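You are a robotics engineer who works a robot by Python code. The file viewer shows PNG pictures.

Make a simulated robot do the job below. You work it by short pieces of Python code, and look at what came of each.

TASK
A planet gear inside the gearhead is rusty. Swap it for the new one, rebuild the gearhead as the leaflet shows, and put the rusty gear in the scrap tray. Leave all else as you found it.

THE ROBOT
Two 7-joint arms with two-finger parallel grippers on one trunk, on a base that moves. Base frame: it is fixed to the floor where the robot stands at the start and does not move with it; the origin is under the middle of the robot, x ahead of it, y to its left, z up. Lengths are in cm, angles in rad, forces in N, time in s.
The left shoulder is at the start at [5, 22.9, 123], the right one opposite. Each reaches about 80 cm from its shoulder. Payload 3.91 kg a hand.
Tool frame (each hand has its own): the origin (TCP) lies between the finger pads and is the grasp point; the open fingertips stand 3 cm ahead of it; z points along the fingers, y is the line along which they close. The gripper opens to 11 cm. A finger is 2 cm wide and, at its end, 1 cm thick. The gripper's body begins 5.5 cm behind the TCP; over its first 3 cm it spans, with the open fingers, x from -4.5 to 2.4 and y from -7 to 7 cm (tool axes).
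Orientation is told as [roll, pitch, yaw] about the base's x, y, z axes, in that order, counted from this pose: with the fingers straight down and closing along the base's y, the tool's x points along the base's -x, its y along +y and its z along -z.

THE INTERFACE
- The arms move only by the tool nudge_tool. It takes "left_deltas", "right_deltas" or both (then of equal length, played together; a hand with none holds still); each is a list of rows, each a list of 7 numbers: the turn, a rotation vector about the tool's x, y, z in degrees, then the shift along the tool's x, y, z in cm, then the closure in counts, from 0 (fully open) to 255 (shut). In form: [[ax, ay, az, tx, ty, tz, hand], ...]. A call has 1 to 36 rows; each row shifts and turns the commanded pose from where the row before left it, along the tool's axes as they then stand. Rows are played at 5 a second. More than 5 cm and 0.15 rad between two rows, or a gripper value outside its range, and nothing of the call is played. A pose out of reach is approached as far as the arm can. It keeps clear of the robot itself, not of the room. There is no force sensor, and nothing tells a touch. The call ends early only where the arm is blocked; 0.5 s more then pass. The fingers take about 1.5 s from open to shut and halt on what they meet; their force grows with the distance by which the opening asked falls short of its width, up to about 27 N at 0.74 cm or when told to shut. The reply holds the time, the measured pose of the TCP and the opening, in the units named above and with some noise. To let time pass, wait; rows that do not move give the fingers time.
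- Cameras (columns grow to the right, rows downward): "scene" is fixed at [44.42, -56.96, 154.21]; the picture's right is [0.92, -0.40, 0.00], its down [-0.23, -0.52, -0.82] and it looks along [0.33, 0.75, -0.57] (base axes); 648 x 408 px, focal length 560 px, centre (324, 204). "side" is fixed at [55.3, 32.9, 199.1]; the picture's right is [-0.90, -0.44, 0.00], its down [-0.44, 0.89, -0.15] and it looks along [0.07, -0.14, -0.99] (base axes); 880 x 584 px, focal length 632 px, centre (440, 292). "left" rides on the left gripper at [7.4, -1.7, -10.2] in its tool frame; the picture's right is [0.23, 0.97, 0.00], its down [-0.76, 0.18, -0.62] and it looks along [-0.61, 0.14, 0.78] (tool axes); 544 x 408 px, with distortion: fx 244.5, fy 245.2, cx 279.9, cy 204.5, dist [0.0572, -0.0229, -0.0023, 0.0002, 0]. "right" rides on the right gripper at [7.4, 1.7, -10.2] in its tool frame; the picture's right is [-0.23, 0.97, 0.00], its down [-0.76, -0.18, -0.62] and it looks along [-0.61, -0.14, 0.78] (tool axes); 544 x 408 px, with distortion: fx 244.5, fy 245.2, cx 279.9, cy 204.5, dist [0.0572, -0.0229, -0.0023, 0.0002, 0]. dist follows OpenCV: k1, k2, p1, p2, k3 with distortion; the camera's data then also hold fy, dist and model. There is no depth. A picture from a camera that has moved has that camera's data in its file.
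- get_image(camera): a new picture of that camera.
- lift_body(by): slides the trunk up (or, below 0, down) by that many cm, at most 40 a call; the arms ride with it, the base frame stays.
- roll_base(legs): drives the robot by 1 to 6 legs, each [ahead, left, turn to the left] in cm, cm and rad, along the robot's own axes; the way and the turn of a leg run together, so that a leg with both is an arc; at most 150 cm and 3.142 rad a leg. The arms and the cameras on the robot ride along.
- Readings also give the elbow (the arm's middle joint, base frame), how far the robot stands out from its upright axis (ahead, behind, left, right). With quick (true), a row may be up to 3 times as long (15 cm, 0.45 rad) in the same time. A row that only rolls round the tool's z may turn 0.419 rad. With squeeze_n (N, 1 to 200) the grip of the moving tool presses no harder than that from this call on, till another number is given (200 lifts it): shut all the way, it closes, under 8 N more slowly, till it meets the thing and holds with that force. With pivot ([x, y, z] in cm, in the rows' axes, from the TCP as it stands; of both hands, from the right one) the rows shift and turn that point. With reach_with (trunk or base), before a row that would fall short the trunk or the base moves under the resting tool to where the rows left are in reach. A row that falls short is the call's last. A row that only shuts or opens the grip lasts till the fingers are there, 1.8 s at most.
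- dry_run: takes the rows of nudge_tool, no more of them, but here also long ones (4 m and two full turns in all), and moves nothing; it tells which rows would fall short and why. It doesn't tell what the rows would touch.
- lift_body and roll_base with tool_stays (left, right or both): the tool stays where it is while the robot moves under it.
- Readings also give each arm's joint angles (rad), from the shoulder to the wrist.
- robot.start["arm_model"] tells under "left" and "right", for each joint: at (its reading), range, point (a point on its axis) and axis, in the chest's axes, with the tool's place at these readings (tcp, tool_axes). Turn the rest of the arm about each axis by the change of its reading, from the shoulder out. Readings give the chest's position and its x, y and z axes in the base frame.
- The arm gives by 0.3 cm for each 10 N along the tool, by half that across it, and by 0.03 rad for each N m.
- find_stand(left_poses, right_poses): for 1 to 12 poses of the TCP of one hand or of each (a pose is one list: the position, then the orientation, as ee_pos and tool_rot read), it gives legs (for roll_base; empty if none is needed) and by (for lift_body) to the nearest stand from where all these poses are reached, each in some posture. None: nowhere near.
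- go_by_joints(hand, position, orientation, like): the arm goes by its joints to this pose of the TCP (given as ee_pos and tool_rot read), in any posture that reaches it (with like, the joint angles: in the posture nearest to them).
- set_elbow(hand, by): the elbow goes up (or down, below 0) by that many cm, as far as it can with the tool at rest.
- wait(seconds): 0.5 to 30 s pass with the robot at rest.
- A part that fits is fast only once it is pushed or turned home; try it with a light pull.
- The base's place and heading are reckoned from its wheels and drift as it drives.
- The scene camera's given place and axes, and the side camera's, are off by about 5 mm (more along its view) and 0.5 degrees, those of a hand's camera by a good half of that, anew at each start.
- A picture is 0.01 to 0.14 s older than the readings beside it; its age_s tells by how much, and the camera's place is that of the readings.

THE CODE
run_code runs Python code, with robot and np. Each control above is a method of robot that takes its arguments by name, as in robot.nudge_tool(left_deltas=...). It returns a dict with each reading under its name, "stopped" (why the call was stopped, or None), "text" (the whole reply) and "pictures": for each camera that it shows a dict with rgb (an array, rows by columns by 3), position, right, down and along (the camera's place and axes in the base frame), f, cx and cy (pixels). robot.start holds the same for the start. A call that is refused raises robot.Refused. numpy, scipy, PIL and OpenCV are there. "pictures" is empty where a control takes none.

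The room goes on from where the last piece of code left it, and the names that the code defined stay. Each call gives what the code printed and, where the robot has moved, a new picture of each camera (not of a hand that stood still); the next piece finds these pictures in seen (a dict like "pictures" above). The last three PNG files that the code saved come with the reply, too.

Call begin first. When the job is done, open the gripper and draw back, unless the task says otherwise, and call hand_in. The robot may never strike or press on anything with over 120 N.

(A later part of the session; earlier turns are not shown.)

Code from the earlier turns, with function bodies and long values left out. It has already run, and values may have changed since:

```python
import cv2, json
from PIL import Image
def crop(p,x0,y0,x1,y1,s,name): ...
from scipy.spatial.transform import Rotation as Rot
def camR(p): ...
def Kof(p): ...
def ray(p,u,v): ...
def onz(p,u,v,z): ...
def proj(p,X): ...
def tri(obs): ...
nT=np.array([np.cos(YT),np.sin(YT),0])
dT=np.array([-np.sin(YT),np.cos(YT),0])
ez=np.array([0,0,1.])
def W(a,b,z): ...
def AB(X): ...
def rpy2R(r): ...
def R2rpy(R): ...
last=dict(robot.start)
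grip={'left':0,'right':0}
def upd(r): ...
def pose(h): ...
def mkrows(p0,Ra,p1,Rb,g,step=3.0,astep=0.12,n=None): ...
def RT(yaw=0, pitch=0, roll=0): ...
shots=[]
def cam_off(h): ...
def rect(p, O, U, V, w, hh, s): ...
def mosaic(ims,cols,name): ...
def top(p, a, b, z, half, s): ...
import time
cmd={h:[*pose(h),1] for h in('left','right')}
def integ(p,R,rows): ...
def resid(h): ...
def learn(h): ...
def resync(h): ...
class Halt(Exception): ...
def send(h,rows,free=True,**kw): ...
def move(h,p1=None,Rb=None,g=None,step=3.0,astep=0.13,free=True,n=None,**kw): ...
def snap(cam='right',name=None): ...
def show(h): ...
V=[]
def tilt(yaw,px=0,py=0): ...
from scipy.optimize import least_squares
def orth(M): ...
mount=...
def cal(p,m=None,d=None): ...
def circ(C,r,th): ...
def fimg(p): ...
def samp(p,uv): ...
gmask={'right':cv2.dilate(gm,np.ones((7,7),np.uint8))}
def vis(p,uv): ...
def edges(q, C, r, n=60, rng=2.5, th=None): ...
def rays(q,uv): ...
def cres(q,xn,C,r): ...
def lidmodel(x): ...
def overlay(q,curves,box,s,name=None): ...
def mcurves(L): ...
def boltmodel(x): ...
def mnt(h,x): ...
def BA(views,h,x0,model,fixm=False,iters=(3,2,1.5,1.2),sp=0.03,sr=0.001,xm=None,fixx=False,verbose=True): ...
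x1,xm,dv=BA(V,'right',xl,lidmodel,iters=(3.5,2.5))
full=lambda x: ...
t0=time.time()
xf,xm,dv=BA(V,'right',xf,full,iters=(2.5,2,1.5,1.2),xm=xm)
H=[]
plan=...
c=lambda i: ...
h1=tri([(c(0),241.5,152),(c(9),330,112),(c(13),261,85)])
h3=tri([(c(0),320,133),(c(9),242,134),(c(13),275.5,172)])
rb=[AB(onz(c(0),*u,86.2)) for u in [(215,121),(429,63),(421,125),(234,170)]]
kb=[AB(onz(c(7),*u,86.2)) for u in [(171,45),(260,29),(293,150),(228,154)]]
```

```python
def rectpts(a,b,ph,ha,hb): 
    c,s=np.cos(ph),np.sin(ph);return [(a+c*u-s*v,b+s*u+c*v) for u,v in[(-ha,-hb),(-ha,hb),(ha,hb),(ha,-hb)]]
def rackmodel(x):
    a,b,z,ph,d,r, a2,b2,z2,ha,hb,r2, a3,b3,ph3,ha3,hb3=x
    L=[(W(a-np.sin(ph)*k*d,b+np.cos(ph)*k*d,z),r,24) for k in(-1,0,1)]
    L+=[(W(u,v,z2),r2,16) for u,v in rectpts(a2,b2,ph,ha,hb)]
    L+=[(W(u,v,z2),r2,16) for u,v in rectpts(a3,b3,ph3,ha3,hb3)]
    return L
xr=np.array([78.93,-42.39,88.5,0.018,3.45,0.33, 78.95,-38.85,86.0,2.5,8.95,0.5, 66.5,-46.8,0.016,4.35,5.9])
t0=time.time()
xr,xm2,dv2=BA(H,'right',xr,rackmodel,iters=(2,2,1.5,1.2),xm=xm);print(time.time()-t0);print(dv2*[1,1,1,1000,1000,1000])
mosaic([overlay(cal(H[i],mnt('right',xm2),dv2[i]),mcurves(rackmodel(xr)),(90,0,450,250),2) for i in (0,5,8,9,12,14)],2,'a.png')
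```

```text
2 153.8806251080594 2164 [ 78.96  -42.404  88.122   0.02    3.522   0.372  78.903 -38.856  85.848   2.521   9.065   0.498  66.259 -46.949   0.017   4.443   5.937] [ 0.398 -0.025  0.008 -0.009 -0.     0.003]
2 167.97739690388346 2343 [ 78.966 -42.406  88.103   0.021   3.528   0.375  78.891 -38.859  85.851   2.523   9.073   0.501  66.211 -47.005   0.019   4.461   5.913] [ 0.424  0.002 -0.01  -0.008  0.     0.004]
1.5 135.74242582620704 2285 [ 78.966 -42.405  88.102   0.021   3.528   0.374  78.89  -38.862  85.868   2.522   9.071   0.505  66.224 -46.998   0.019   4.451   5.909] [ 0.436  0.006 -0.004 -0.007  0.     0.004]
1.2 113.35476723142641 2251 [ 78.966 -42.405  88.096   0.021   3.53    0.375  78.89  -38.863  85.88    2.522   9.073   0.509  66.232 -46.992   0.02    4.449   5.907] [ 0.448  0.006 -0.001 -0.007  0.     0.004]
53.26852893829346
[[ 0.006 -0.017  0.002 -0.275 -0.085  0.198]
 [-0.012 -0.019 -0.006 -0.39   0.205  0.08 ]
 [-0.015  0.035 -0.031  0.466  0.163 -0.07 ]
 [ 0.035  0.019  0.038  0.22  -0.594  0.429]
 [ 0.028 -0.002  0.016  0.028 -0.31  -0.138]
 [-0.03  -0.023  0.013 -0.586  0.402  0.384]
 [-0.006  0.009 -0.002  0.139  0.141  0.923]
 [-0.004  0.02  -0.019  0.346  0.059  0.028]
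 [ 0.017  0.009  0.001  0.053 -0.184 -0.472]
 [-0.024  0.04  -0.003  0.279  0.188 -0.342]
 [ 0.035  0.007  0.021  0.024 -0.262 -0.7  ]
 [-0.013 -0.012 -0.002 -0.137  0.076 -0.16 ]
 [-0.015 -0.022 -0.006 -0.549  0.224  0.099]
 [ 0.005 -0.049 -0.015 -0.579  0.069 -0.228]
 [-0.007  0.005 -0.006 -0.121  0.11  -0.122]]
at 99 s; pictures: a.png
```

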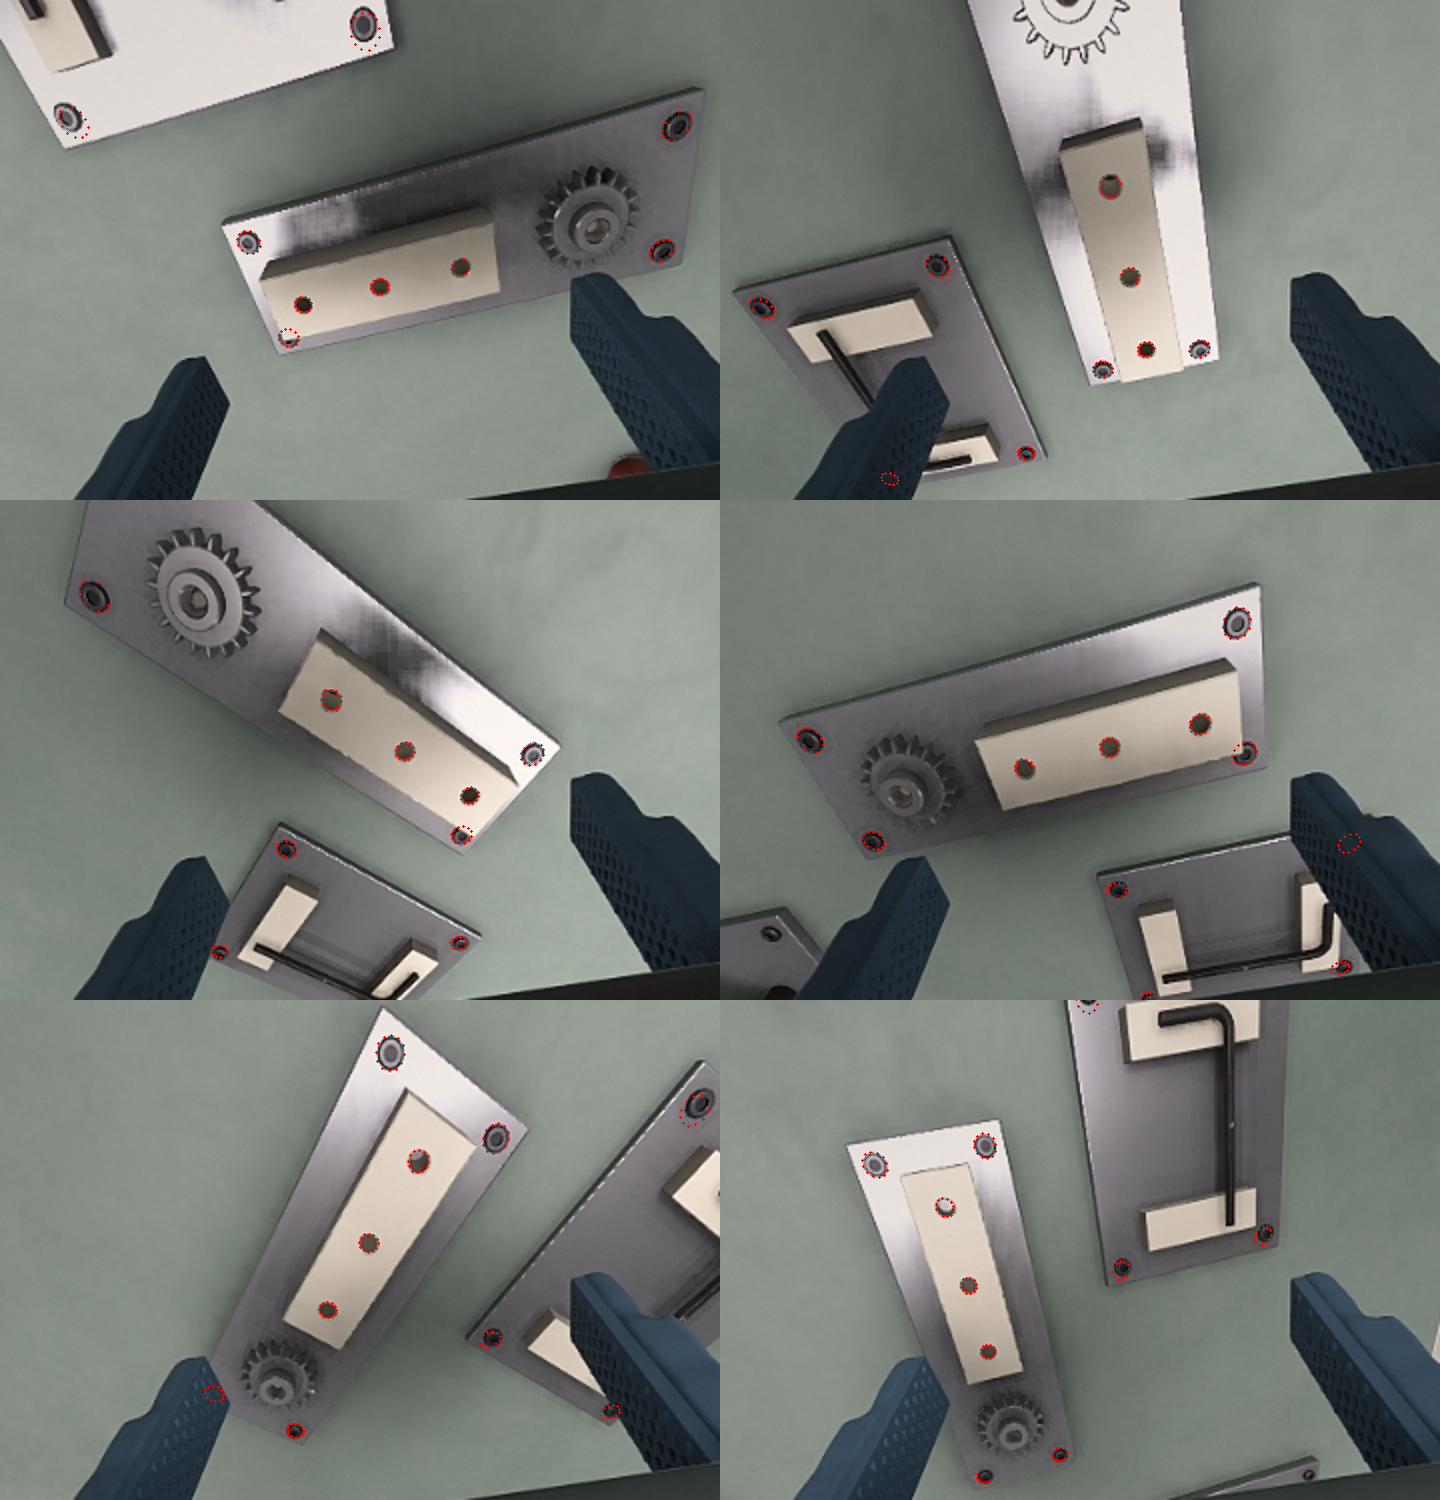

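```python
def findsym(q,C,r,search=0.3,s=40,signed=0):
    # centre of a round level feature, by the ring's radial gradient in a view rectified to its plane
    half=r+search+0.25;ab=AB(C);uv=proj(q,circ(C,r+0.1,np.linspace(0,6.28,12)))
    if not vis(q,uv).all(): return None
    I=np.log(top(q,ab[0],ab[1],ab[2],half,s).astype(np.float32).mean(2)+15);I=cv2.GaussianBlur(I,(0,0),1.0)
    gx=cv2.Sobel(I,cv2.CV_32F,1,0)/8;gy=cv2.Sobel(I,cv2.CV_32F,0,1)/8;n=I.shape[0];c=half*s
    th=np.linspace(0,2*np.pi,48,endpoint=False);o=np.arange(-search*s,search*s+.1,0.25);OX,OY=np.meshgrid(o,o);sc=0
    for t in th:
        mx=(c+OX+r*s*np.cos(t)).astype(np.float32);my=(c+OY+r*s*np.sin(t)).astype(np.float32)
        g=cv2.remap(gx,mx,my,cv2.INTER_LINEAR)*np.cos(t)+cv2.remap(gy,mx,my,cv2.INTER_LINEAR)*np.sin(t)
        g=np.abs(g) if signed==0 else np.clip(g*signed,0,None);sc=sc+np.sqrt(g+0.002)
    sc=cv2.GaussianBlur(sc,(0,0),2);iy,ix=np.unravel_index(sc.argmax(),sc.shape)
    X=C-dT*o[ix]/s-nT*o[iy]/s
    return X,proj(q,X)[0],sc.max()/48
m2=mnt('right',xm2)
PT=[(C,0.36,1) for C,r,n in rackmodel(xr)[:3]]+[(C,0.47,0) for C,r,n in rackmodel(xr)[3:]]+[(C-ez*0.3,0.47,0) for C,r,n in full(xf)[8:]]
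def occluded(q,X):
    o=q['position']
    for t in np.linspace(0.02,1,60):
        y=AB(X+(o-X)*t)
        if np.hypot(y[0]-64.45,y[1]+14.15)<7.2 and 86.5<y[2]<98: return True
        if abs(y[0]-78.95)<1.9 and abs(y[1]+42.4)<5.7 and y[2]<88 and X[2]<87: return True
    return False
OB=[]
for vi,v in enumerate(H+V):
    q=cal(v,m2)
    for j,(C,r,sg) in enumerate(PT):
        if occluded(q,C) or np.linalg.norm(q['position']-C)>38 or camR(q)[2]@(C-q['position'])<10: continue
        f=findsym(q,C,r,0.35,signed=sg)
        if f: OB.append((vi,j,f[1],f[2]))
print(len(OB))
def PBA(views,OB,X0,h='right',sp=0.03,sr=0.001,fs=0.25,ff=False):
    n=len(X0);byv={}
    for vi,j,u,sc in OB: byv.setdefault(vi,[]).append((j,u))
    byv={vi:(np.array([j for j,u in l]),rays(views[vi],[u for j,u in l])[:,:2]) for vi,l in byv.items()}
    def rr(x):
        m=mnt(h,x[:6]);X=x[7:7+3*n].reshape(-1,3);o=[]
        for vi,(js,xn) in byv.items():
            q=cal(views[vi],m,x[7+3*n+6*vi:13+3*n+6*vi]);Y=(X[js]-q['position'])@np.array([q['right'],q['down'],q['along']]).T
            o.append(((Y[:,:2]/Y[:,2:]*(1+x[6])-xn)*244.5))
        return np.concatenate(o)
    def f(x):
        z=rr(x).ravel()/fs;d=x[7+3*n:].reshape(-1,6)
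        return np.r_[np.sign(z)*np.sqrt(2*np.log1p(z*z/2)),(d[:,:3]/sp).ravel(),(d[:,3:]/sr).ravel(),x[:6]/np.array([.3,.3,.3,.006,.006,.006]),x[6]/(0.02 if ff else 1e-5),(x[7:7+3*n]-np.ravel(X0))/3]
    s=least_squares(f,np.r_[np.zeros(7),np.ravel(X0),np.zeros(6*len(views))],x_scale='jac',max_nfev=40);x=s.x
    sd=np.sqrt(np.diag(np.linalg.inv(s.jac.T@s.jac)));e=np.linalg.norm(rr(x),axis=1)
    print('mount',x[:3],x[3:7]*1000,'sd',sd[:3],sd[3:7]*1000,'med px',np.median(e),'n>1',(e>1).sum(),len(e))
    return x[:6],x[7:7+3*n].reshape(-1,3),x[7+3*n:].reshape(-1,6)
xm3,X3,d3=PBA(H+V,OB,[p[0] for p in PT]);print(np.array([AB(x) for x in X3]));print(d3.std(0))
_=PBA(H+V,OB,[p[0] for p in PT],ff=True)
_=PBA(H,[o for o in OB if o[1]<3 and o[0]<15],[p[0] for p in PT[:3]]);print([AB(x) for x in _[1]])
```

```text
133
mount [0.428 0.019 0.016] [-6.29   0.947  3.034 -0.   ] sd [0.031 0.021 0.041] [1.111 0.773 0.733 0.01 ] med px 0.19294841668043136 n>1 10 133
[[ 79.032 -45.923  88.144]
 [ 78.961 -42.41   88.143]
 [ 78.891 -38.891  88.163]
 [ 76.56  -47.956  85.955]
 [ 76.224 -29.93   85.99 ]
 [ 81.252 -29.77   85.982]
 [ 81.579 -47.862  85.93 ]
 [ 61.743 -53.23   85.63 ]
 [ 61.365 -41.23   85.556]
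 [ 70.41  -41.05   85.541]
 [ 70.632 -53.104  85.519]
 [ 71.871  -6.504  85.925]
 [ 56.813  -6.93   86.799]
 [ 57.009 -21.802  85.987]
 [ 72.047 -21.508  86.16 ]]
[0.02  0.02  0.014 0.    0.    0.   ]
mount [0.406 0.014 0.046] [-6.15   0.908  3.105 -1.78 ] sd [0.042 0.022 0.053] [1.116 0.776 0.735 2.218] med px 0.18997119006457516 n>1 10 133
mount [ 0.485  0.029 -0.001] [-5.975  0.825  3.769  0.   ] sd [0.077 0.058 0.057] [2.534 2.442 2.247 0.01 ] med px 0.1302045871166291 n>1 1 44
[array([ 79.044, -45.946,  88.029]), array([ 78.971, -42.41 ,  88.03 ]), array([ 78.896, -38.87 ,  88.051])]
at 99 s; pictures: none, as the robot has not moved
```

```python
mount['right']=mnt('right',xm3);xmR=xm3.copy()
move('right',W(72,-36,106),RT(-3.14))
move('right',W(70,-30,108),RT(-1.57))
SS=[]
# camera on the -b side, looking across the gearhead at a slant
def lookpose(h,target,R,dist,u=280,v=120):
    t,Rc=mount[h];d=np.array([(u-279.9)/244.5,(v-204.5)/245.2,1]);d/=np.linalg.norm(d);return target-R@(t+Rc.T@d*dist)
for yaw,py,dist in [(1.0,-0.7,20),(0.0,-0.6,20)]:
    R=tilt(yaw,0,py);tp=lookpose('right',W(64.45,-14.15,96),R,dist,280,90);print(AB(tp),AB(tp+R@[0,0,3]),AB(tp+R@mount['right'][0]))
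move('right',W(66,-20,110),RT(0))
for yaw,py,dist in [(0.0,-0.6,20),(0.8,-0.6,20)]:
    R=tilt(yaw,0,py);tp=lookpose('right',W(64.45,-14.15,96),R,dist,280,90);print(robot.dry_run(right_deltas=mkrows(*cmd['right'][:2],tp,R,0))['text'])
```

```text
[ 63.194 -17.349 105.253] [ 64.238 -15.722 102.958] [ 54.953 -26.99  108.04 ]
[ 62.02  -14.821 105.543] [ 63.714 -14.821 103.067] [ 49.796 -13.096 109.57 ]
every row is in reach
every row is in reach
at 108 s; pictures: scene, right, side
```

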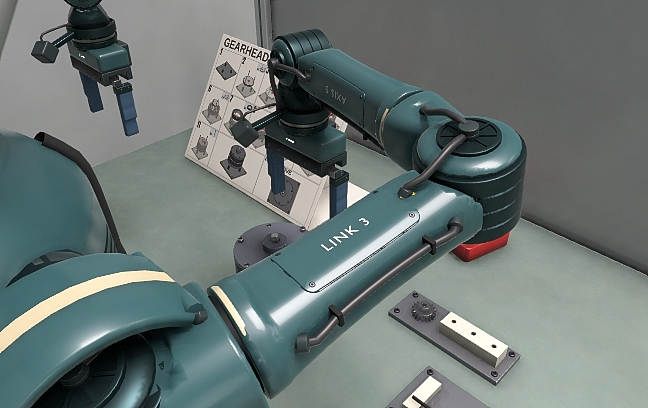

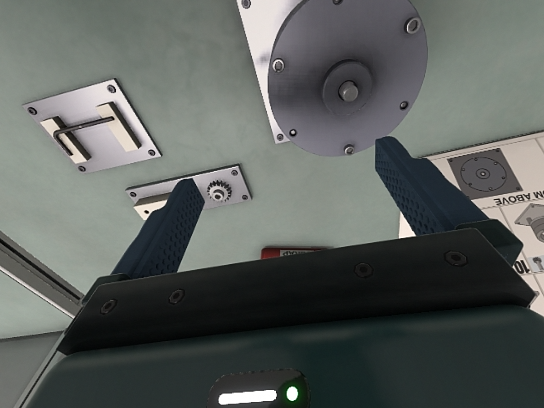

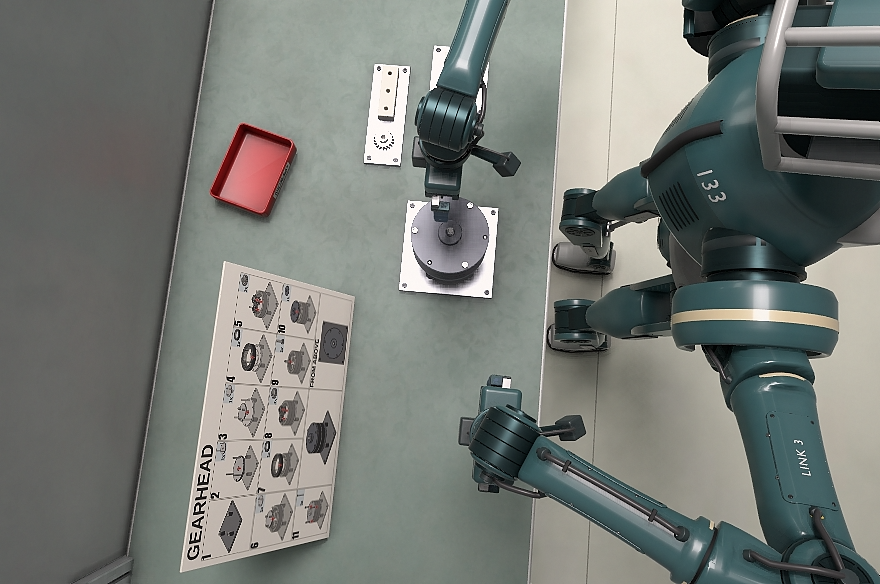

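```python
for yaw,py,dist in [(0.0,-0.6,20),(0.8,-0.6,20)]:
    R=tilt(yaw,0,py);tp=lookpose('right',W(64.45,-14.15,96),R,dist,280,90);move('right',tp,R);SS.append(snap())
move('right',W(66,-16,108),RT(0.3))
GC=np.array([64.45,-14.155]);PH=0.017;RS=5.8;ZS=97.4
def spos(k,z=None,r=None): t=PH+k*2*np.pi/3;r=r or RS;return W(GC[0]+r*np.cos(t),GC[1]+r*np.sin(t),ZS if z is None else z)
def closeup(k,hgt=8.0):
    R=tilt(PH+k*2*np.pi/3,0,0.3);tp=spos(k)+ez*hgt-R@mount['right'][0]
    move('right',tp+ez*11.5,R,astep=0.14);move('right',tp);s=snap();show('right');move('right',tp+ez*11.5);return s
CU=[closeup(0)]
mosaic([s['rgb'] for s in SS+CU],2,'a.png')
q=cal(CU[0]);a=AB(spos(0));Image.fromarray(top(q,a[0],a[1],a[2],1.0,300)).save('b.png')
```

```text
!! resid [-0.107  0.059  2.179] [-0.003 -0.001 -0.   ]
right cmd [ 74.722 -15.706  93.321] res [-0.107  0.059  2.179] [-0.003 -0.001 -0.   ] w 11.02 q [ 1.452 -0.408 -2.114  0.183 -0.941  1.632 -2.581] t 115.7
!! resid [-0.102 -0.007  2.369] [-0.003 -0.     0.002]
at 117 s; pictures: scene, right, side, a.png, b.png
```

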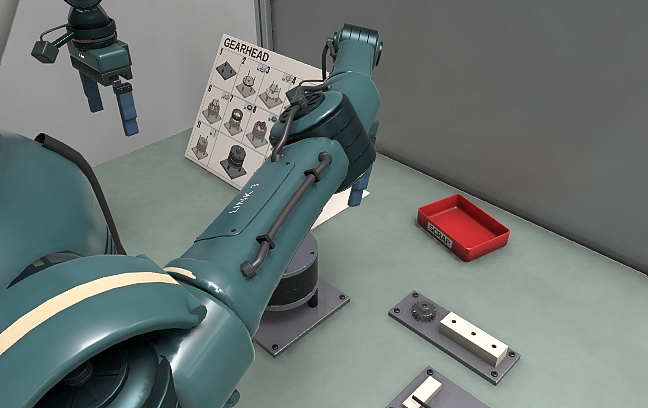

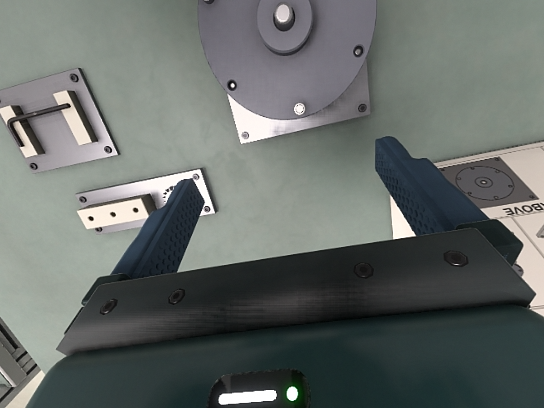

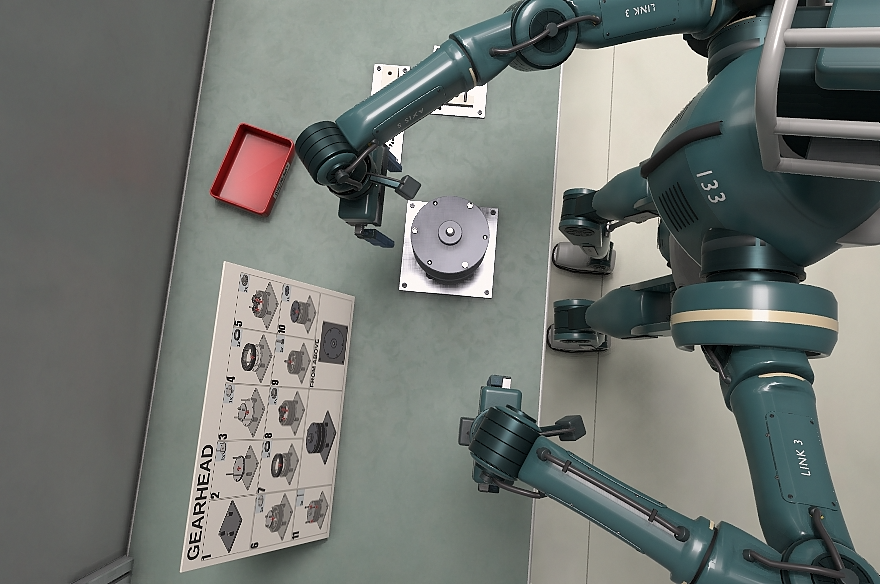

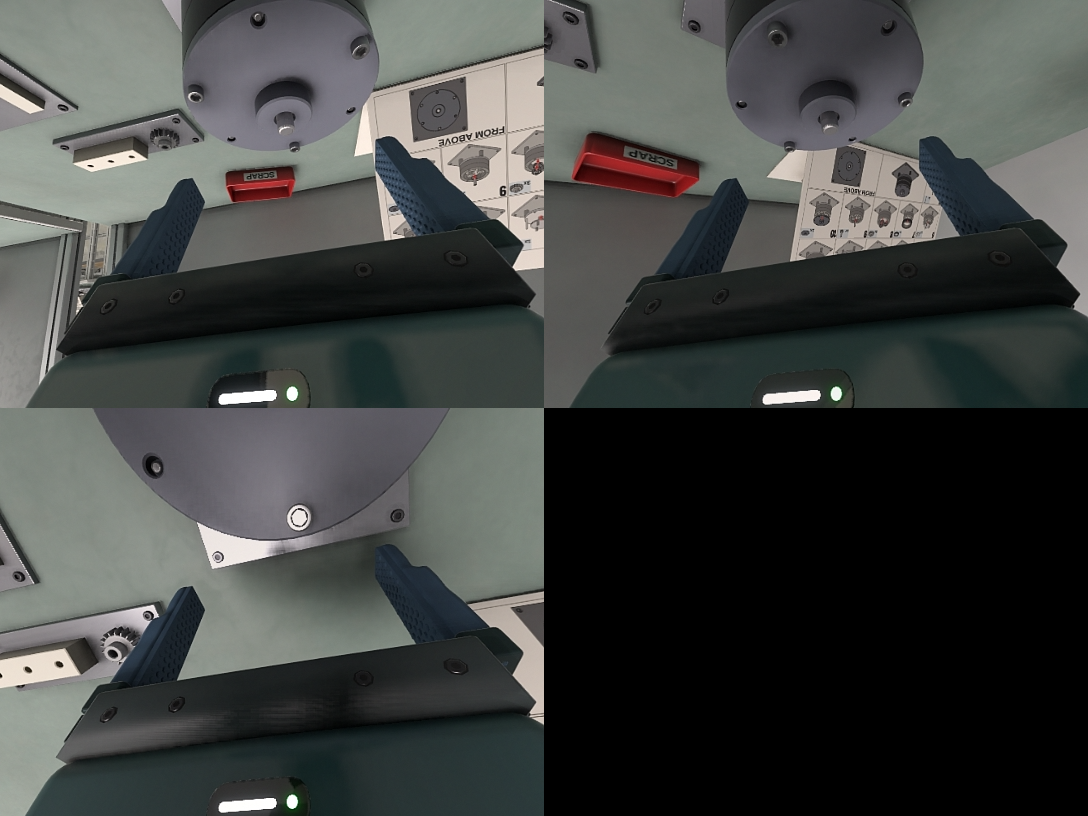

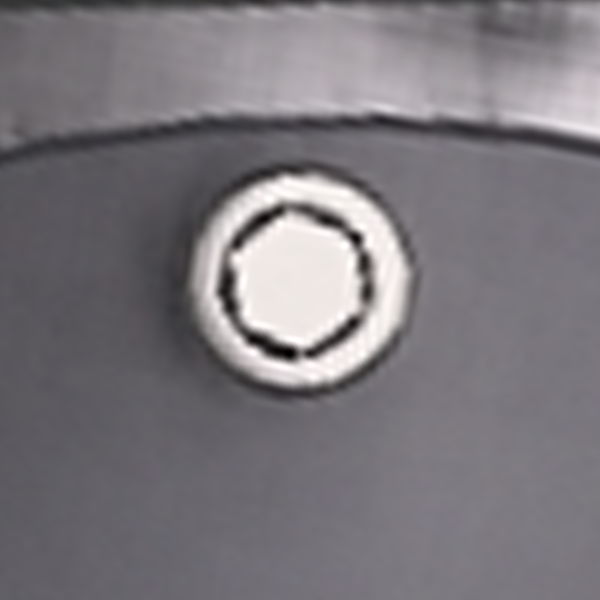

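```python
print(robot.dry_run(right_deltas=[[0,0,0,-4,0,4,0]]*4))
def send(h,rows,free=True,check=True,**kw):
    r=None
    rows=[[float(x) for x in q] for q in rows]
    for i in range(0,len(rows),36):
        rr=rows[i:i+36]
        if check and np.abs(np.array(rr)[:,:6]).sum()>1:
            t=robot.dry_run(**{h+'_deltas':rr},**{k:v for k,v in kw.items() if k in('pivot',)})['text']
            if not t.startswith('every row is in reach'): raise Halt('dry run: '+t)
        r=upd(robot.nudge_tool(**{h+'_deltas':rr},**kw))
        cmd[h][0],cmd[h][1]=integ(cmd[h][0],cmd[h][1],rr); grip[h]=rr[-1][6]
        extra=[l for l in r['text'].split('\n') if l.split(':')[0] not in r and 'joints allow' not in l]
        if extra: print('NOTE',extra)
        if r.get('stopped'):
            print(r['text']);resync(h);raise Halt(r['stopped'])
    dp,dr=resid(h)
    if free:
        if np.linalg.norm(dp)>0.4 or np.linalg.norm(dr)>0.02: print('!! resid',AB(dp),AB(dr));raise Halt('resid')
        elif np.abs(np.array(rows)[:,:6]).sum()>0.3: learn(h)
    return r
good=[s for s in V+H];mount0r=[np.mean([g['tR'].T@(g['position']-g['tp']) for g in good],0),orth(np.mean([camR(g)@g['tR'] for g in good],0))];print(mount0r)
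nom={'right':mount0r,'left':[mount0r[0]*[1,-1,1],mount0r[1]*np.array([[-1,1,-1],[1,-1,1],[1,-1,1]])]}
def relocal(h,n=10,amp=0.5):
    resync(h);D=[];A=[]
    for i in range(n):
        send(h,[[0,0,0,0,0,-amp if i%2==0 else amp,grip[h]]],free=False)
        dp,dr=resid(h);p=robot.get_image(camera=h)['pictures'][h];Rt=camR(p).T@nom[h][1]
        D+=[dp,p['position']-Rt@nom[h][0]-cmd[h][0]];dr2=Rot.from_matrix(Rt@cmd[h][1].T).as_rotvec();A+=[dr,dr2,dr2,dr2]
    cmd[h][0]=cmd[h][0]+np.mean(D,0);cmd[h][1]=Rot.from_rotvec(np.mean(A,0)).as_matrix()@cmd[h][1];cmd[h][2]=2*n
    print('relocal',np.mean(D,0),np.std(D,0),np.mean(A,0)*1000)
resync('right');move('right',W(66,-16,108),RT(0),free=False);relocal('right')
CU+=[closeup(2)]
q=cal(CU[1]);a=AB(spos(2));Image.fromarray(top(q,a[0],a[1],a[2],1.0,300)).save('a.png')
CU+=[closeup(1-3)]
q=cal(CU[2]);a=AB(spos(1));Image.fromarray(top(q,a[0],a[1],a[2],1.0,300)).save('b.png')
```

```text
{'stopped': None, 'text': 'right hand would fall short: row 1, 2, 3, 4 (row 1: joint 2 at its end (1 is at the shoulder); short by 3.6 cm and 0.0 rad; no clear posture reaches the last pose from here; it does with the base 20.0 cm ahead and 0.0 to the left; with reach_with the robot looks for a place from which the rows are in reach)', 'right hand would fall short': 'row 1, 2, 3, 4 (row 1: joint 2 at its end (1 is at the shoulder); short by 3.6 cm and 0.0 rad; no clear posture reaches the last pose from here; it does with the base 20.0 cm ahead and 0.0 to the left; with reach_with the robot looks for a place from which the rows are in reach)', 'pictures': {}}
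[array([  7.342,   1.716, -10.257]), array([[-0.227,  0.974, -0.   ],
       [-0.762, -0.178, -0.623],
       [-0.607, -0.141,  0.782]])]
relocal [ 0.125  0.014 -0.125] [0.061 0.07  0.068] [-0.671 -0.364  1.584]
right cmd [ 57.969 -22.284  93.325] res [-0.047 -0.193  0.085] [-0.006 -0.001 -0.004] w 11.02 q [ 2.093 -0.003 -2.522  2.059 -1.894  0.344  1.11 ] t 130.2
Traceback (most recent call last):
  File "code26", line 35, in <module>
    CU+=[closeup(1-3)]
         ~~~~~~~^^^^^
  File "code25", line 9, in closeup
    move('right',tp+ez*11.5,R,astep=0.14);move('right',tp);s=snap();show('right');move('right',tp+ez*11.5);return s
    ~~~~^^^^^^^^^^^^^^^^^^^^^^^^^^^^^^^^^
  File "code15", line 31, in move
    return send(h,mkrows(p,R,p1,Rb,grip[h] if g is None else g,step,astep,n),free,**kw)
  File "code26", line 10, in send
    if not t.startswith('every row is in reach'): raise Halt('dry run: '+t)
                                                  ^^^^^^^^^^^^^^^^^^^^^^^^^
Halt: dry run: right hand would fall short: row 15 (row 15: joint 2 at its end (1 is at the shoulder); short by 0.4 cm and 0.035 rad; no clear posture reaches the last pose from here; it does with the base 7.1 cm ahead and 7.1 to the left; it does with the tool turned by [0.192, -0.157, 0.07] rad about the base axes; with reach_with the robot looks for a place from which the rows are in reach)
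at 132 s; pictures: scene, right, side, a.png
```

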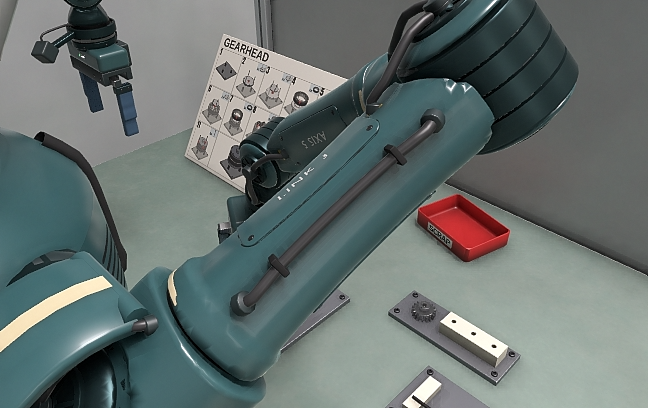

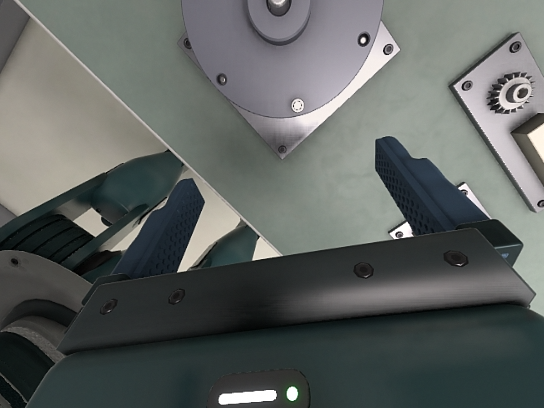

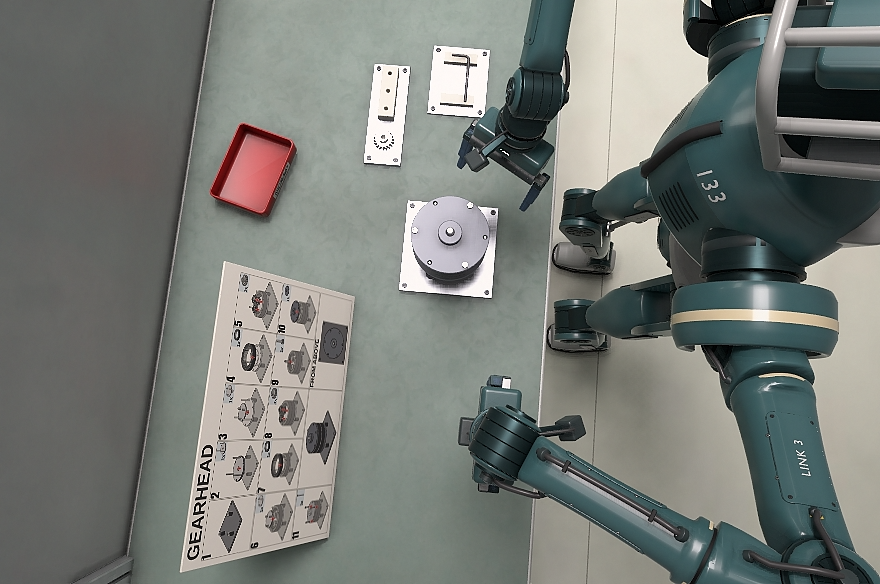

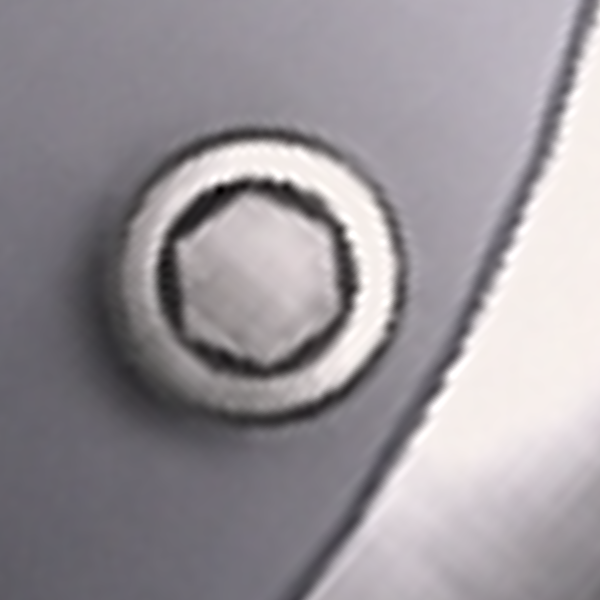

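```python
move('right',W(62,-18,108),RT(-2.0))
def lidmodel2(x):
    a,b,zl,Rl_,zb,Rb_,zs,rs,Rs,ph,rh=x;L=lidmodel(x);return L
views=[V[i] for i in(0,2,3,5,7,8,10,11,12,14)]+SS+[CU[1]]
PT2=[(spos(k,97.9,5.65),0.47,0) for k in range(3)]+[(spos(k+0.5,97.4,5.65),0.35,1) for k in range(3)]+[(W(*GC,98.7),1.92,0),(W(*GC,99.9),0.55,0)]
for it in range(2):
    OB2=[]
    for vi,v in enumerate(views):
        q=cal(v)
        for j,(C,r,sg) in enumerate(PT2):
            f=findsym(q,C,r,0.25 if it==0 else 0.12,signed=sg)
            if f: OB2.append((vi,j,f[1],f[2]))
    for j in range(len(PT2)):
        ob=[(cal(views[vi]),*u) for vi,jj,u,_ in OB2 if jj==j]
        X,e=tri(ob);e=np.array(e);X,e=tri([o for o,ee in zip(ob,e) if ee<max(0.06,np.percentile(e,75))]);PT2[j]=(X,*PT2[j][1:])
        if it: print(j,AB(X),np.round(e,2))
mosaic([overlay(cal(s),[circ(C,r,np.linspace(0,6.28,16)) for C,r,_ in PT2],(170,0,400,170),4) for s in SS],1,'a.png')
for k in range(3):
    for z in (100.5,107,112):
        rows=mkrows(*cmd['right'][:2],spos(k,z,5.65),RT(-2.0),0)+[[0,0,-20,0,0,0,0]]*7+[[0,0,20,0,0,0,0]]*15
        print(k,z,robot.dry_run(right_deltas=rows)['text'][:150])
```

```text
0 [ 70.305 -14.047  97.522] [0.1  0.1  0.03 0.09 0.01 0.07 0.03 0.06 0.1 ]
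1 [61.41  -9.098 97.483] [0.05 0.02 0.06 0.04 0.03 0.03 0.05 0.04]
2 [ 61.642 -19.283  97.527] [0.09 0.06 0.01 0.1  0.05 0.02 0.04 0.08 0.05]
3 [67.285 -9.021 96.929] [0.09 0.04 0.07 0.06 0.01 0.07 0.07 0.08 0.09]
4 [ 58.627 -14.277  96.951] [0.07 0.1  0.06 0.11 0.05 0.06 0.03 0.06 0.07]
5 [ 67.514 -19.211  96.835] [0.05 0.08 0.06 0.04 0.04 0.04 0.04 0.1  0.11]
6 [ 64.466 -14.116  98.147] [0.03 0.06 0.05 0.04 0.02 0.04 0.06 0.09 0.1 ]
7 [ 64.481 -14.1    99.224] [0.03 0.05 0.04 0.02 0.05 0.01 0.02 0.07 0.02]
0 100.5 every row is in reach
0 107 every row is in reach
0 112 every row is in reach
1 100.5 every row is in reach
1 107 every row is in reach
1 112 every row is in reach
2 100.5 every row is in reach
2 107 every row is in reach
2 112 every row is in reach
at 133 s; pictures: scene, right, side, a.png
```

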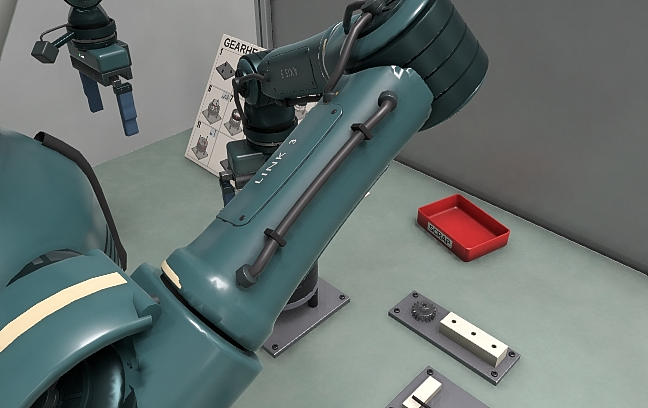

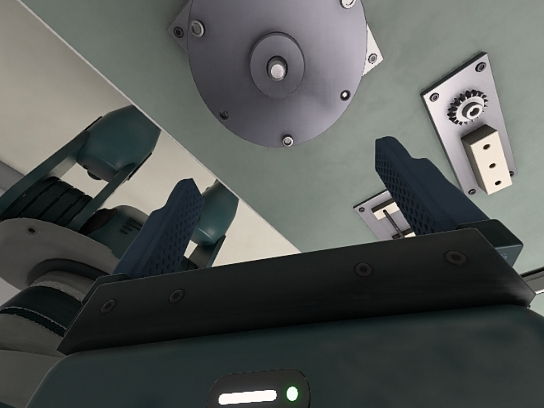

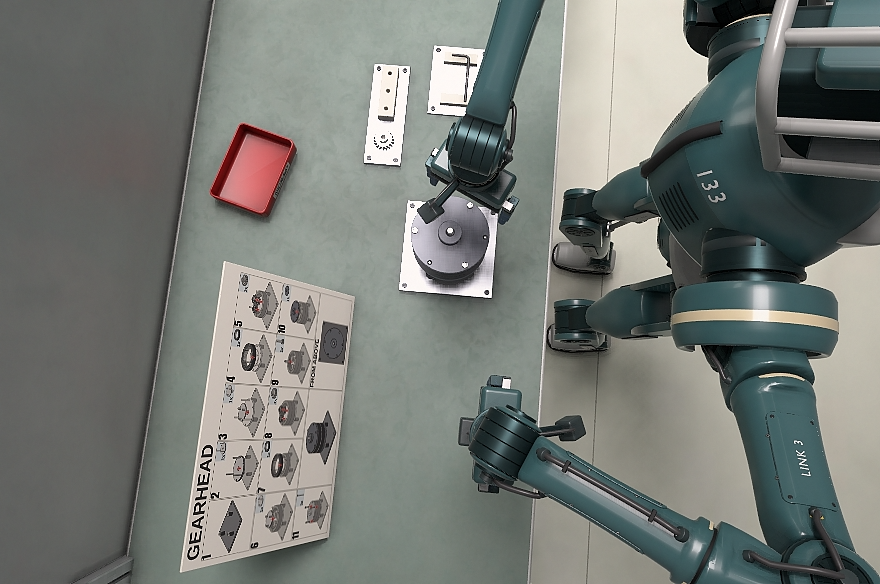

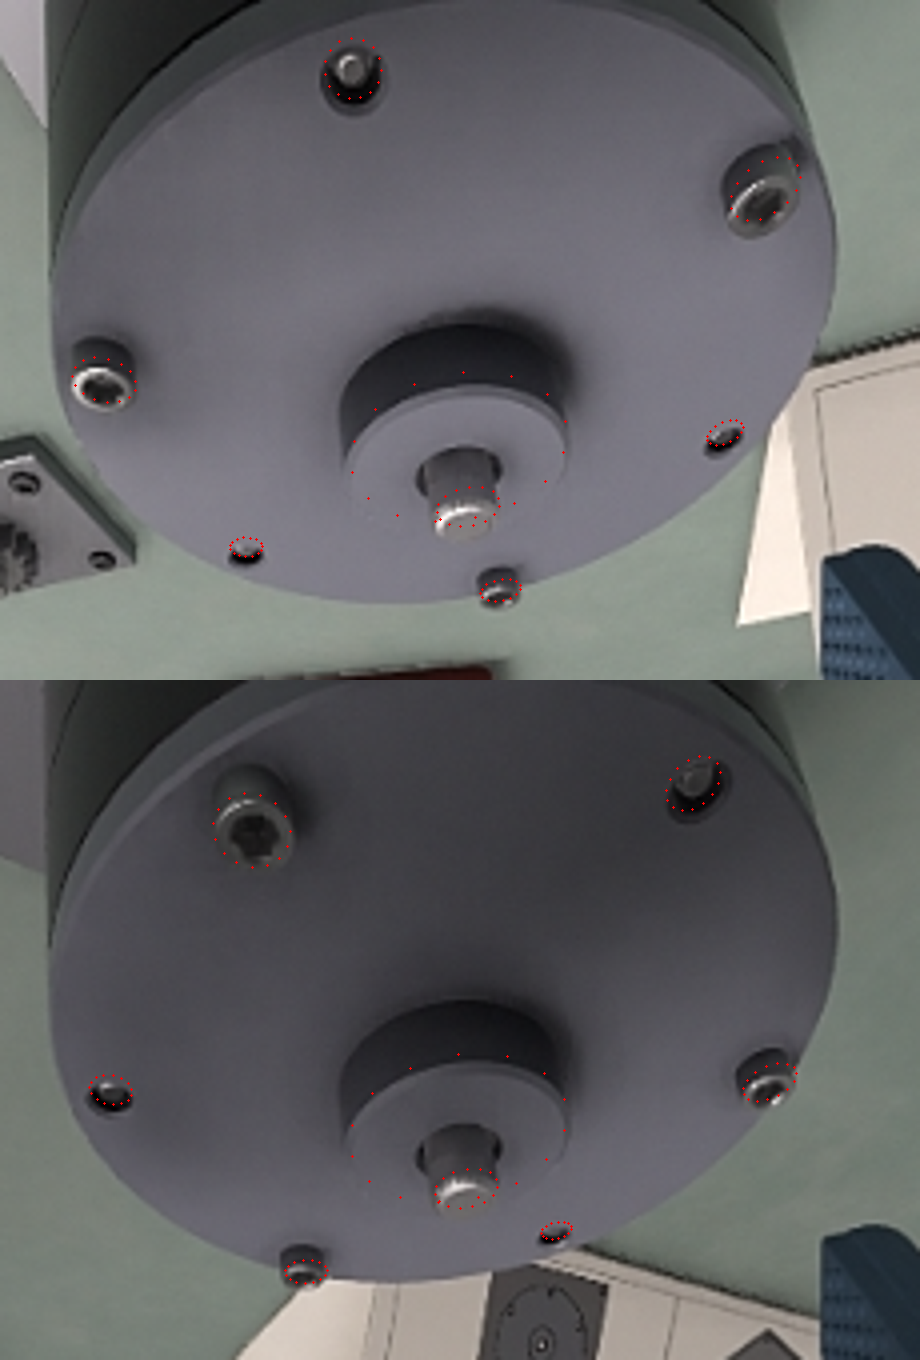

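```python
AV=H+V+SS+[CU[1]];nP=len(PT)
man=[(30,2,(195.4,96.6)),(30,1,(360.1,50.1)),(30,0,(294.4,148.1)),(30,4,(257.9,19.9)),(30,3,(350.4,109.6)),(30,5,(231.4,138.1)),
(31,2,(233.6,39.1)),(31,1,(361.4,102.4)),(31,0,(245.4,148.6)),(31,4,(344.1,27.4)),(31,5,(197.4,104.1)),(31,3,(308.6,138.6))]
idx={v['id']:i for i,v in enumerate(AV)}
OBa=OB+[(idx[views[vi]['id']],j+nP,u,s) for vi,j,u,s in OB2 if j<6 and idx[views[vi]['id']] not in(30,31)]+[(vi,j+nP,np.array(u),1) for vi,j,u in man]
X0=[p[0] for p in PT+PT2[:6]]
xa,Xa,da=PBA(AV,OBa,X0);print(np.array([AB(x) for x in Xa]));print(da[-3:]*[1,1,1,1000,1000,1000])
xa2,Xa2,da2=PBA(AV,OBa,X0,ff=True)
for s in SS+CU[1:]+V[:3]+H[:5]:
    Rt=camR(s).T@nom['right'][1];print(s['tR'].T@(s['mp']-s['tp']),s['tR'].T@(s['position']-Rt@nom['right'][0]-s['tp']),Rot.from_matrix(s['tR'].T@Rt).as_rotvec()*1000)
```

```text
mount [ 0.353 -0.011 -0.086] [-8.387  0.735  2.463 -0.   ] sd [0.021 0.014 0.032] [0.823 0.633 0.668 0.01 ] med px 0.21180738403001023 n>1 17 205
[[ 79.029 -45.913  88.291]
 [ 78.959 -42.41   88.289]
 [ 78.89  -38.901  88.305]
 [ 76.564 -47.94   86.097]
 [ 76.235 -29.958  86.112]
 [ 81.249 -29.79   86.097]
 [ 81.57  -47.847  86.083]
 [ 61.721 -53.213  85.719]
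 [ 61.409 -41.224  85.686]
 [ 70.429 -41.053  85.671]
 [ 70.648 -53.077  85.651]
 [ 71.819  -6.521  86.302]
 [ 56.873  -6.967  86.909]
 [ 57.136 -21.71   86.647]
 [ 72.034 -21.474  86.188]
 [ 70.288 -14.056  97.663]
 [ 61.44   -9.128  97.649]
 [ 61.62  -19.269  97.667]
 [ 67.285  -9.046  97.029]
 [ 58.637 -14.283  97.082]
 [ 67.469 -19.169  97.019]]
[[-0.045  0.018 -0.058  0.269  0.384  0.117]
 [-0.02  -0.012 -0.047 -0.429  0.293  0.512]
 [ 0.03  -0.027 -0.007  0.082  0.111 -0.403]]
mount [ 0.345 -0.013 -0.069] [-8.13   0.712  2.519 -1.202] sd [0.024 0.015 0.039] [0.868 0.632 0.665 1.534] med px 0.22072174231102942 n>1 18 205
[0.055 0.123 0.059] [0.083 0.086 0.184] [ 5.226 -4.289 -0.862]
[ 0.091 -0.038  0.163] [0.087 0.099 0.256] [-0.864 -3.982 -7.123]
[-0.158  0.053 -0.137] [-0.089  0.143  0.017] [-4.887 -6.638  3.597]
[-0.013  0.06   0.04 ] [-0.097 -0.012  0.039] [ 0.754  0.032 -4.238]
[-0.052 -0.054 -0.027] [ 0.075 -0.021  0.062] [-0.664  0.01  -1.529]
[-0.072  0.066 -0.003] [-0.005 -0.205  0.097] [ 0.253 -1.621 -2.884]
[-0.061  0.008 -0.047] [ 0.039  0.068 -0.046] [ 0.726  0.761 -0.819]
[ 0.014 -0.117  0.028] [ 0.028 -0.028 -0.011] [-0.531 -3.668  0.394]
[-0.029 -0.055  0.041] [-0.081  0.077 -0.025] [-2.43   2.192 -0.39 ]
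[-0.068 -0.073 -0.187] [0.01  0.075 0.075] [ 2.804 -6.951 -2.902]
[0.009 0.071 0.002] [-0.058  0.188 -0.031] [ 2.545 -1.862  3.118]
at 133 s; pictures: none, as the robot has not moved
```

```python
def resids(s):
    Rt=camR(s).T@nom[s['cam']][1]
    return np.r_[s['mp']-s['tp'],Rot.from_matrix(s['mR']@s['tR'].T).as_rotvec()],np.r_[s['position']-Rt@nom[s['cam']][0]-s['tp'],Rot.from_matrix(Rt@s['tR'].T).as_rotvec()]
A_=np.array([resids(s)[0] for s in AV]);B_=np.array([resids(s)[1] for s in AV]);k_=np.array([1,1,1,1000,1000,1000])
print('sd tcp',A_.std(0)*k_,'sd cam',B_.std(0)*k_,'common',np.sqrt(np.abs((A_*B_).mean(0)))*k_,'diff',(A_-B_).std(0)*k_)
def withprior(s,kp,kr):
    a,b=resids(s);m=(a+b)/2;q=dict(s);q['tp']=s['tp']+kp*m[:3];q['tR']=Rot.from_rotvec(kr*m[3:]).as_matrix()@s['tR'];q.pop('d',None);return q
for kp,kr in[(0,0),(0,1),(0.5,1),(1,1)]:
    xa,Xa,da=PBA([withprior(s,kp,kr) for s in AV],OBa,X0,sp=0.04,sr=0.0015);print(kp,kr,da.std(0)*k_,AB(Xa[1]),AB(Xa[-4]),AB(Xa[-1]))
```

```text
sd tcp [0.059 0.075 0.078 2.126 2.762 3.273] sd cam [0.072 0.089 0.089 2.383 2.848 3.072] common [0.043 0.038 0.046 2.059 2.812 3.075] diff [0.071 0.107 0.096 1.314 1.31  1.132]
mount [ 0.355 -0.013 -0.081] [-8.331  0.495  2.558 -0.   ] sd [0.023 0.016 0.04 ] [0.909 0.729 0.775 0.01 ] med px 0.18073750496779056 n>1 14 205
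0 0 [0.038 0.027 0.028 0.657 0.848 0.982] [ 78.957 -42.411  88.278] [ 61.619 -19.27   97.654] [ 67.466 -19.169  97.01 ]
mount [ 0.341 -0.016 -0.101] [-8.674  0.45   2.325  0.   ] sd [0.023 0.016 0.04 ] [0.896 0.729 0.783 0.01 ] med px 0.15435983766484618 n>1 11 205
0 1 [0.035 0.03  0.031 0.658 0.673 0.559] [ 78.962 -42.422  88.325] [ 61.633 -19.269  97.672] [ 67.481 -19.164  97.035]
mount [ 0.366 -0.026 -0.065] [-7.868 -0.308  2.372  0.   ] sd [0.023 0.016 0.039] [0.887 0.722 0.782 0.01 ] med px 0.1510653497467495 n>1 11 205
0.5 1 [0.026 0.018 0.02  0.543 0.55  0.549] [ 78.969 -42.395  88.308] [ 61.643 -19.265  97.618] [ 67.496 -19.159  96.987]
mount [ 0.388 -0.036 -0.029] [-7.144 -1.034  2.533  0.   ] sd [0.023 0.016 0.039] [0.886 0.722 0.786 0.01 ] med px 0.15271659129994422 n>1 11 205
1 1 [0.03  0.028 0.02  0.644 0.591 0.531] [ 78.976 -42.367  88.292] [ 61.655 -19.26   97.565] [ 67.509 -19.151  96.938]
at 133 s; pictures: none, as the robot has not moved
```

```python
xa,Xa,da=PBA([withprior(s,0.55,1) for s in AV],OBa,X0,sp=0.03,sr=0.001)
mount['right']=mnt('right',xa);xmR=xa.copy()
SC=[Xa[nP+k].copy() for k in range(3)];DH=[Xa[nP+3+k].copy() for k in range(3)];HOLE=[Xa[k].copy() for k in range(3)]
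print([AB(x) for x in SC+DH+HOLE]);GC=AB(np.mean(SC+DH,0))[:2];print(GC)
print([np.hypot(*(AB(x)[:2]-GC)) for x in SC+DH],[np.degrees(np.arctan2(*(AB(x)[:2]-GC)[::-1])) for x in SC+DH])
def snap(cam='right',name=None,kp=0.55):
    r=robot.get_image(camera=cam); p=dict(r['pictures'][cam]); p['cam']=cam
    if cam in('left','right'):
        p['mp'],p['mR']=pose(cam); p['tp'],p['tR']=cmd[cam][0].copy(),cmd[cam][1].copy(); p['w']=last[cam+'_gripper_width']
        p['cp'],p['cR']=p['tp'],p['tR'];p=withprior(p,kp,1)
    p['id']=len(shots); shots.append(p)
    if name: Image.fromarray(p['rgb']).save(name)
    return p
move('right',W(62,-44,108),RT(-1.57))
relocal('left')
gl=np.zeros((408,544),np.uint8)
cv2.fillPoly(gl,[np.array([(0,408),(0,255),(40,212),(72,203),(127,150),(145,150),(163,128),(184,130),(184,165),(142,228),(380,265),(354,200),(366,173),(384,176),(396,203),(412,210),(450,274),(462,278),(502,345),(544,408)])],1);gmask['left']=cv2.dilate(gl,np.ones((7,7),np.uint8))
LV_=[]
move('left',W(62,-6,110),RT(0))
for yaw,px,py,da,db,z in [(0,0,0,0,0,105),(0,0,-0.5,-2,0,106),(-0.8,0,0,0,1,110),(-1.57,0,-0.6,0,3,105),(-1.57,0,0.15,0,0,105),(-2.4,0,0,0,0,105),(-1.0,0.25,-0.2,0,0,107),(0.8,0,0,0,0,105),(1.57,0,0.1,0,0,106)]:
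    try:
        move('left',W(GC[0]+da,GC[1]+db,z),tilt(yaw,px,py));show('left');LV_.append(snap('left'))
    except Halt as e: print(e)
move('left',W(60,0,112),RT(0.5));move('left',W(56,14,114),RT(0))
mosaic([g['rgb'][:270] for g in LV_],3,'a.png')
```

```text
mount [ 0.364 -0.032 -0.063] [-8.097 -0.562  2.423  0.   ] sd [0.02  0.014 0.031] [0.796 0.609 0.664 0.01 ] med px 0.16957498073814564 n>1 12 205
[array([ 70.317, -14.04 ,  97.63 ]), array([61.45 , -9.116, 97.593]), array([ 61.645, -19.264,  97.618]), array([67.306, -9.028, 96.998]), array([ 58.64 , -14.269,  97.001]), array([ 67.498, -19.156,  96.985]), array([ 79.037, -45.892,  88.308]), array([ 78.971, -42.391,  88.303]), array([ 78.902, -38.886,  88.314])]
[ 64.476 -14.146]
[np.float64(5.842087520779951), np.float64(5.869810949057861), np.float64(5.848841435669207), np.float64(5.847810064380167), np.float64(5.837649776391875), np.float64(5.851403981298269)] [np.float64(1.0321434312932767), np.float64(121.0322865289723), np.float64(-118.95190193635415), np.float64(61.05370112256642), np.float64(-178.78475425079833), np.float64(-58.90271585873641)]
relocal [-0.063 -0.067  0.072] [0.086 0.061 0.072] [ 1.169  0.377 -0.723]
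dry run: left hand would fall short: row 3, 4 (row 3: joint 1, 2 at its end (1 is at the shoulder); short by 2.6 cm and 0.0 rad; another posture of the arm reaches the last pose; with reach_with the robot looks for a place from which the rows are in reach)
dry run: left hand would fall short: row 3, 4 (row 3: joint 1, 2 at its end (1 is at the shoulder); short by 0.4 cm and 0.017 rad; another posture of the arm reaches the last pose; with reach_with the robot looks for a place from which the rows are in reach)
dry run: left hand would fall short: row 5, 6, 7 (row 5: joint 1, 2 at its end (1 is at the shoulder); short by 0.7 cm and 0.052 rad; another posture of the arm reaches the last pose; with reach_with the robot looks for a place from which the rows are in reach)
left cmd [ 64.483 -11.147 104.999] res [ 0.153 -0.034 -0.019] [-0.002 -0.001  0.004] w 11.01 q [-1.114  2.368  0.913  1.934  2.269 -0.698 -0.876] t 145.6
dry run: left hand would fall short: row 4, 5, 6 (row 4: joint 1, 2 at its end (1 is at the shoulder); short by 0.5 cm and 0.122 rad; another posture of the arm reaches the last pose; with reach_with the robot looks for a place from which the rows are in reach)
dry run: left hand would fall short: row 5, 6, 7, 8 (row 5: joint 1, 2 at its end (1 is at the shoulder); short by 0.3 cm and 0.07 rad; another posture of the arm reaches the last pose; with reach_with the robot looks for a place from which the rows are in reach)
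!! resid [ 0.088  0.241 -0.07 ] [-0.008 -0.017 -0.015]
resid
dry run: left hand would fall short: row 6, 8, 10, 11, 12, 13, 14, 15 (row 6: joint 1, 2 at its end (1 is at the shoulder); short by 0.3 cm and 0.122 rad; another posture of the arm reaches the last pose; with reach_with the robot looks for a place from which the rows are in reach)
dry run: left hand would fall short: row 13, 15, 17, 19 (row 13: joint 1, 2 at its end (1 is at the shoulder); short by 0.3 cm and 0.122 rad; another posture of the arm reaches the last pose; with reach_with the robot looks for a place from which the rows are in reach)
!! resid [ 0.126  0.513 -0.31 ] [-0.016 -0.025 -0.015]
Traceback (most recent call last):
  File "code30", line 25, in <module>
    move('left',W(60,0,112),RT(0.5));move('left',W(56,14,114),RT(0))
    ~~~~^^^^^^^^^^^^^^^^^^^^^^^^^^^^
  File "code15", line 31, in move
    return send(h,mkrows(p,R,p1,Rb,grip[h] if g is None else g,step,astep,n),free,**kw)
  File "code26", line 19, in send
    if np.linalg.norm(dp)>0.4 or np.linalg.norm(dr)>0.02: print('!! resid',AB(dp),AB(dr));raise Halt('resid')
                                                                                          ^^^^^^^^^^^^^^^^^^^
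Halt: resid
at 150 s; pictures: scene, right, left, side
```

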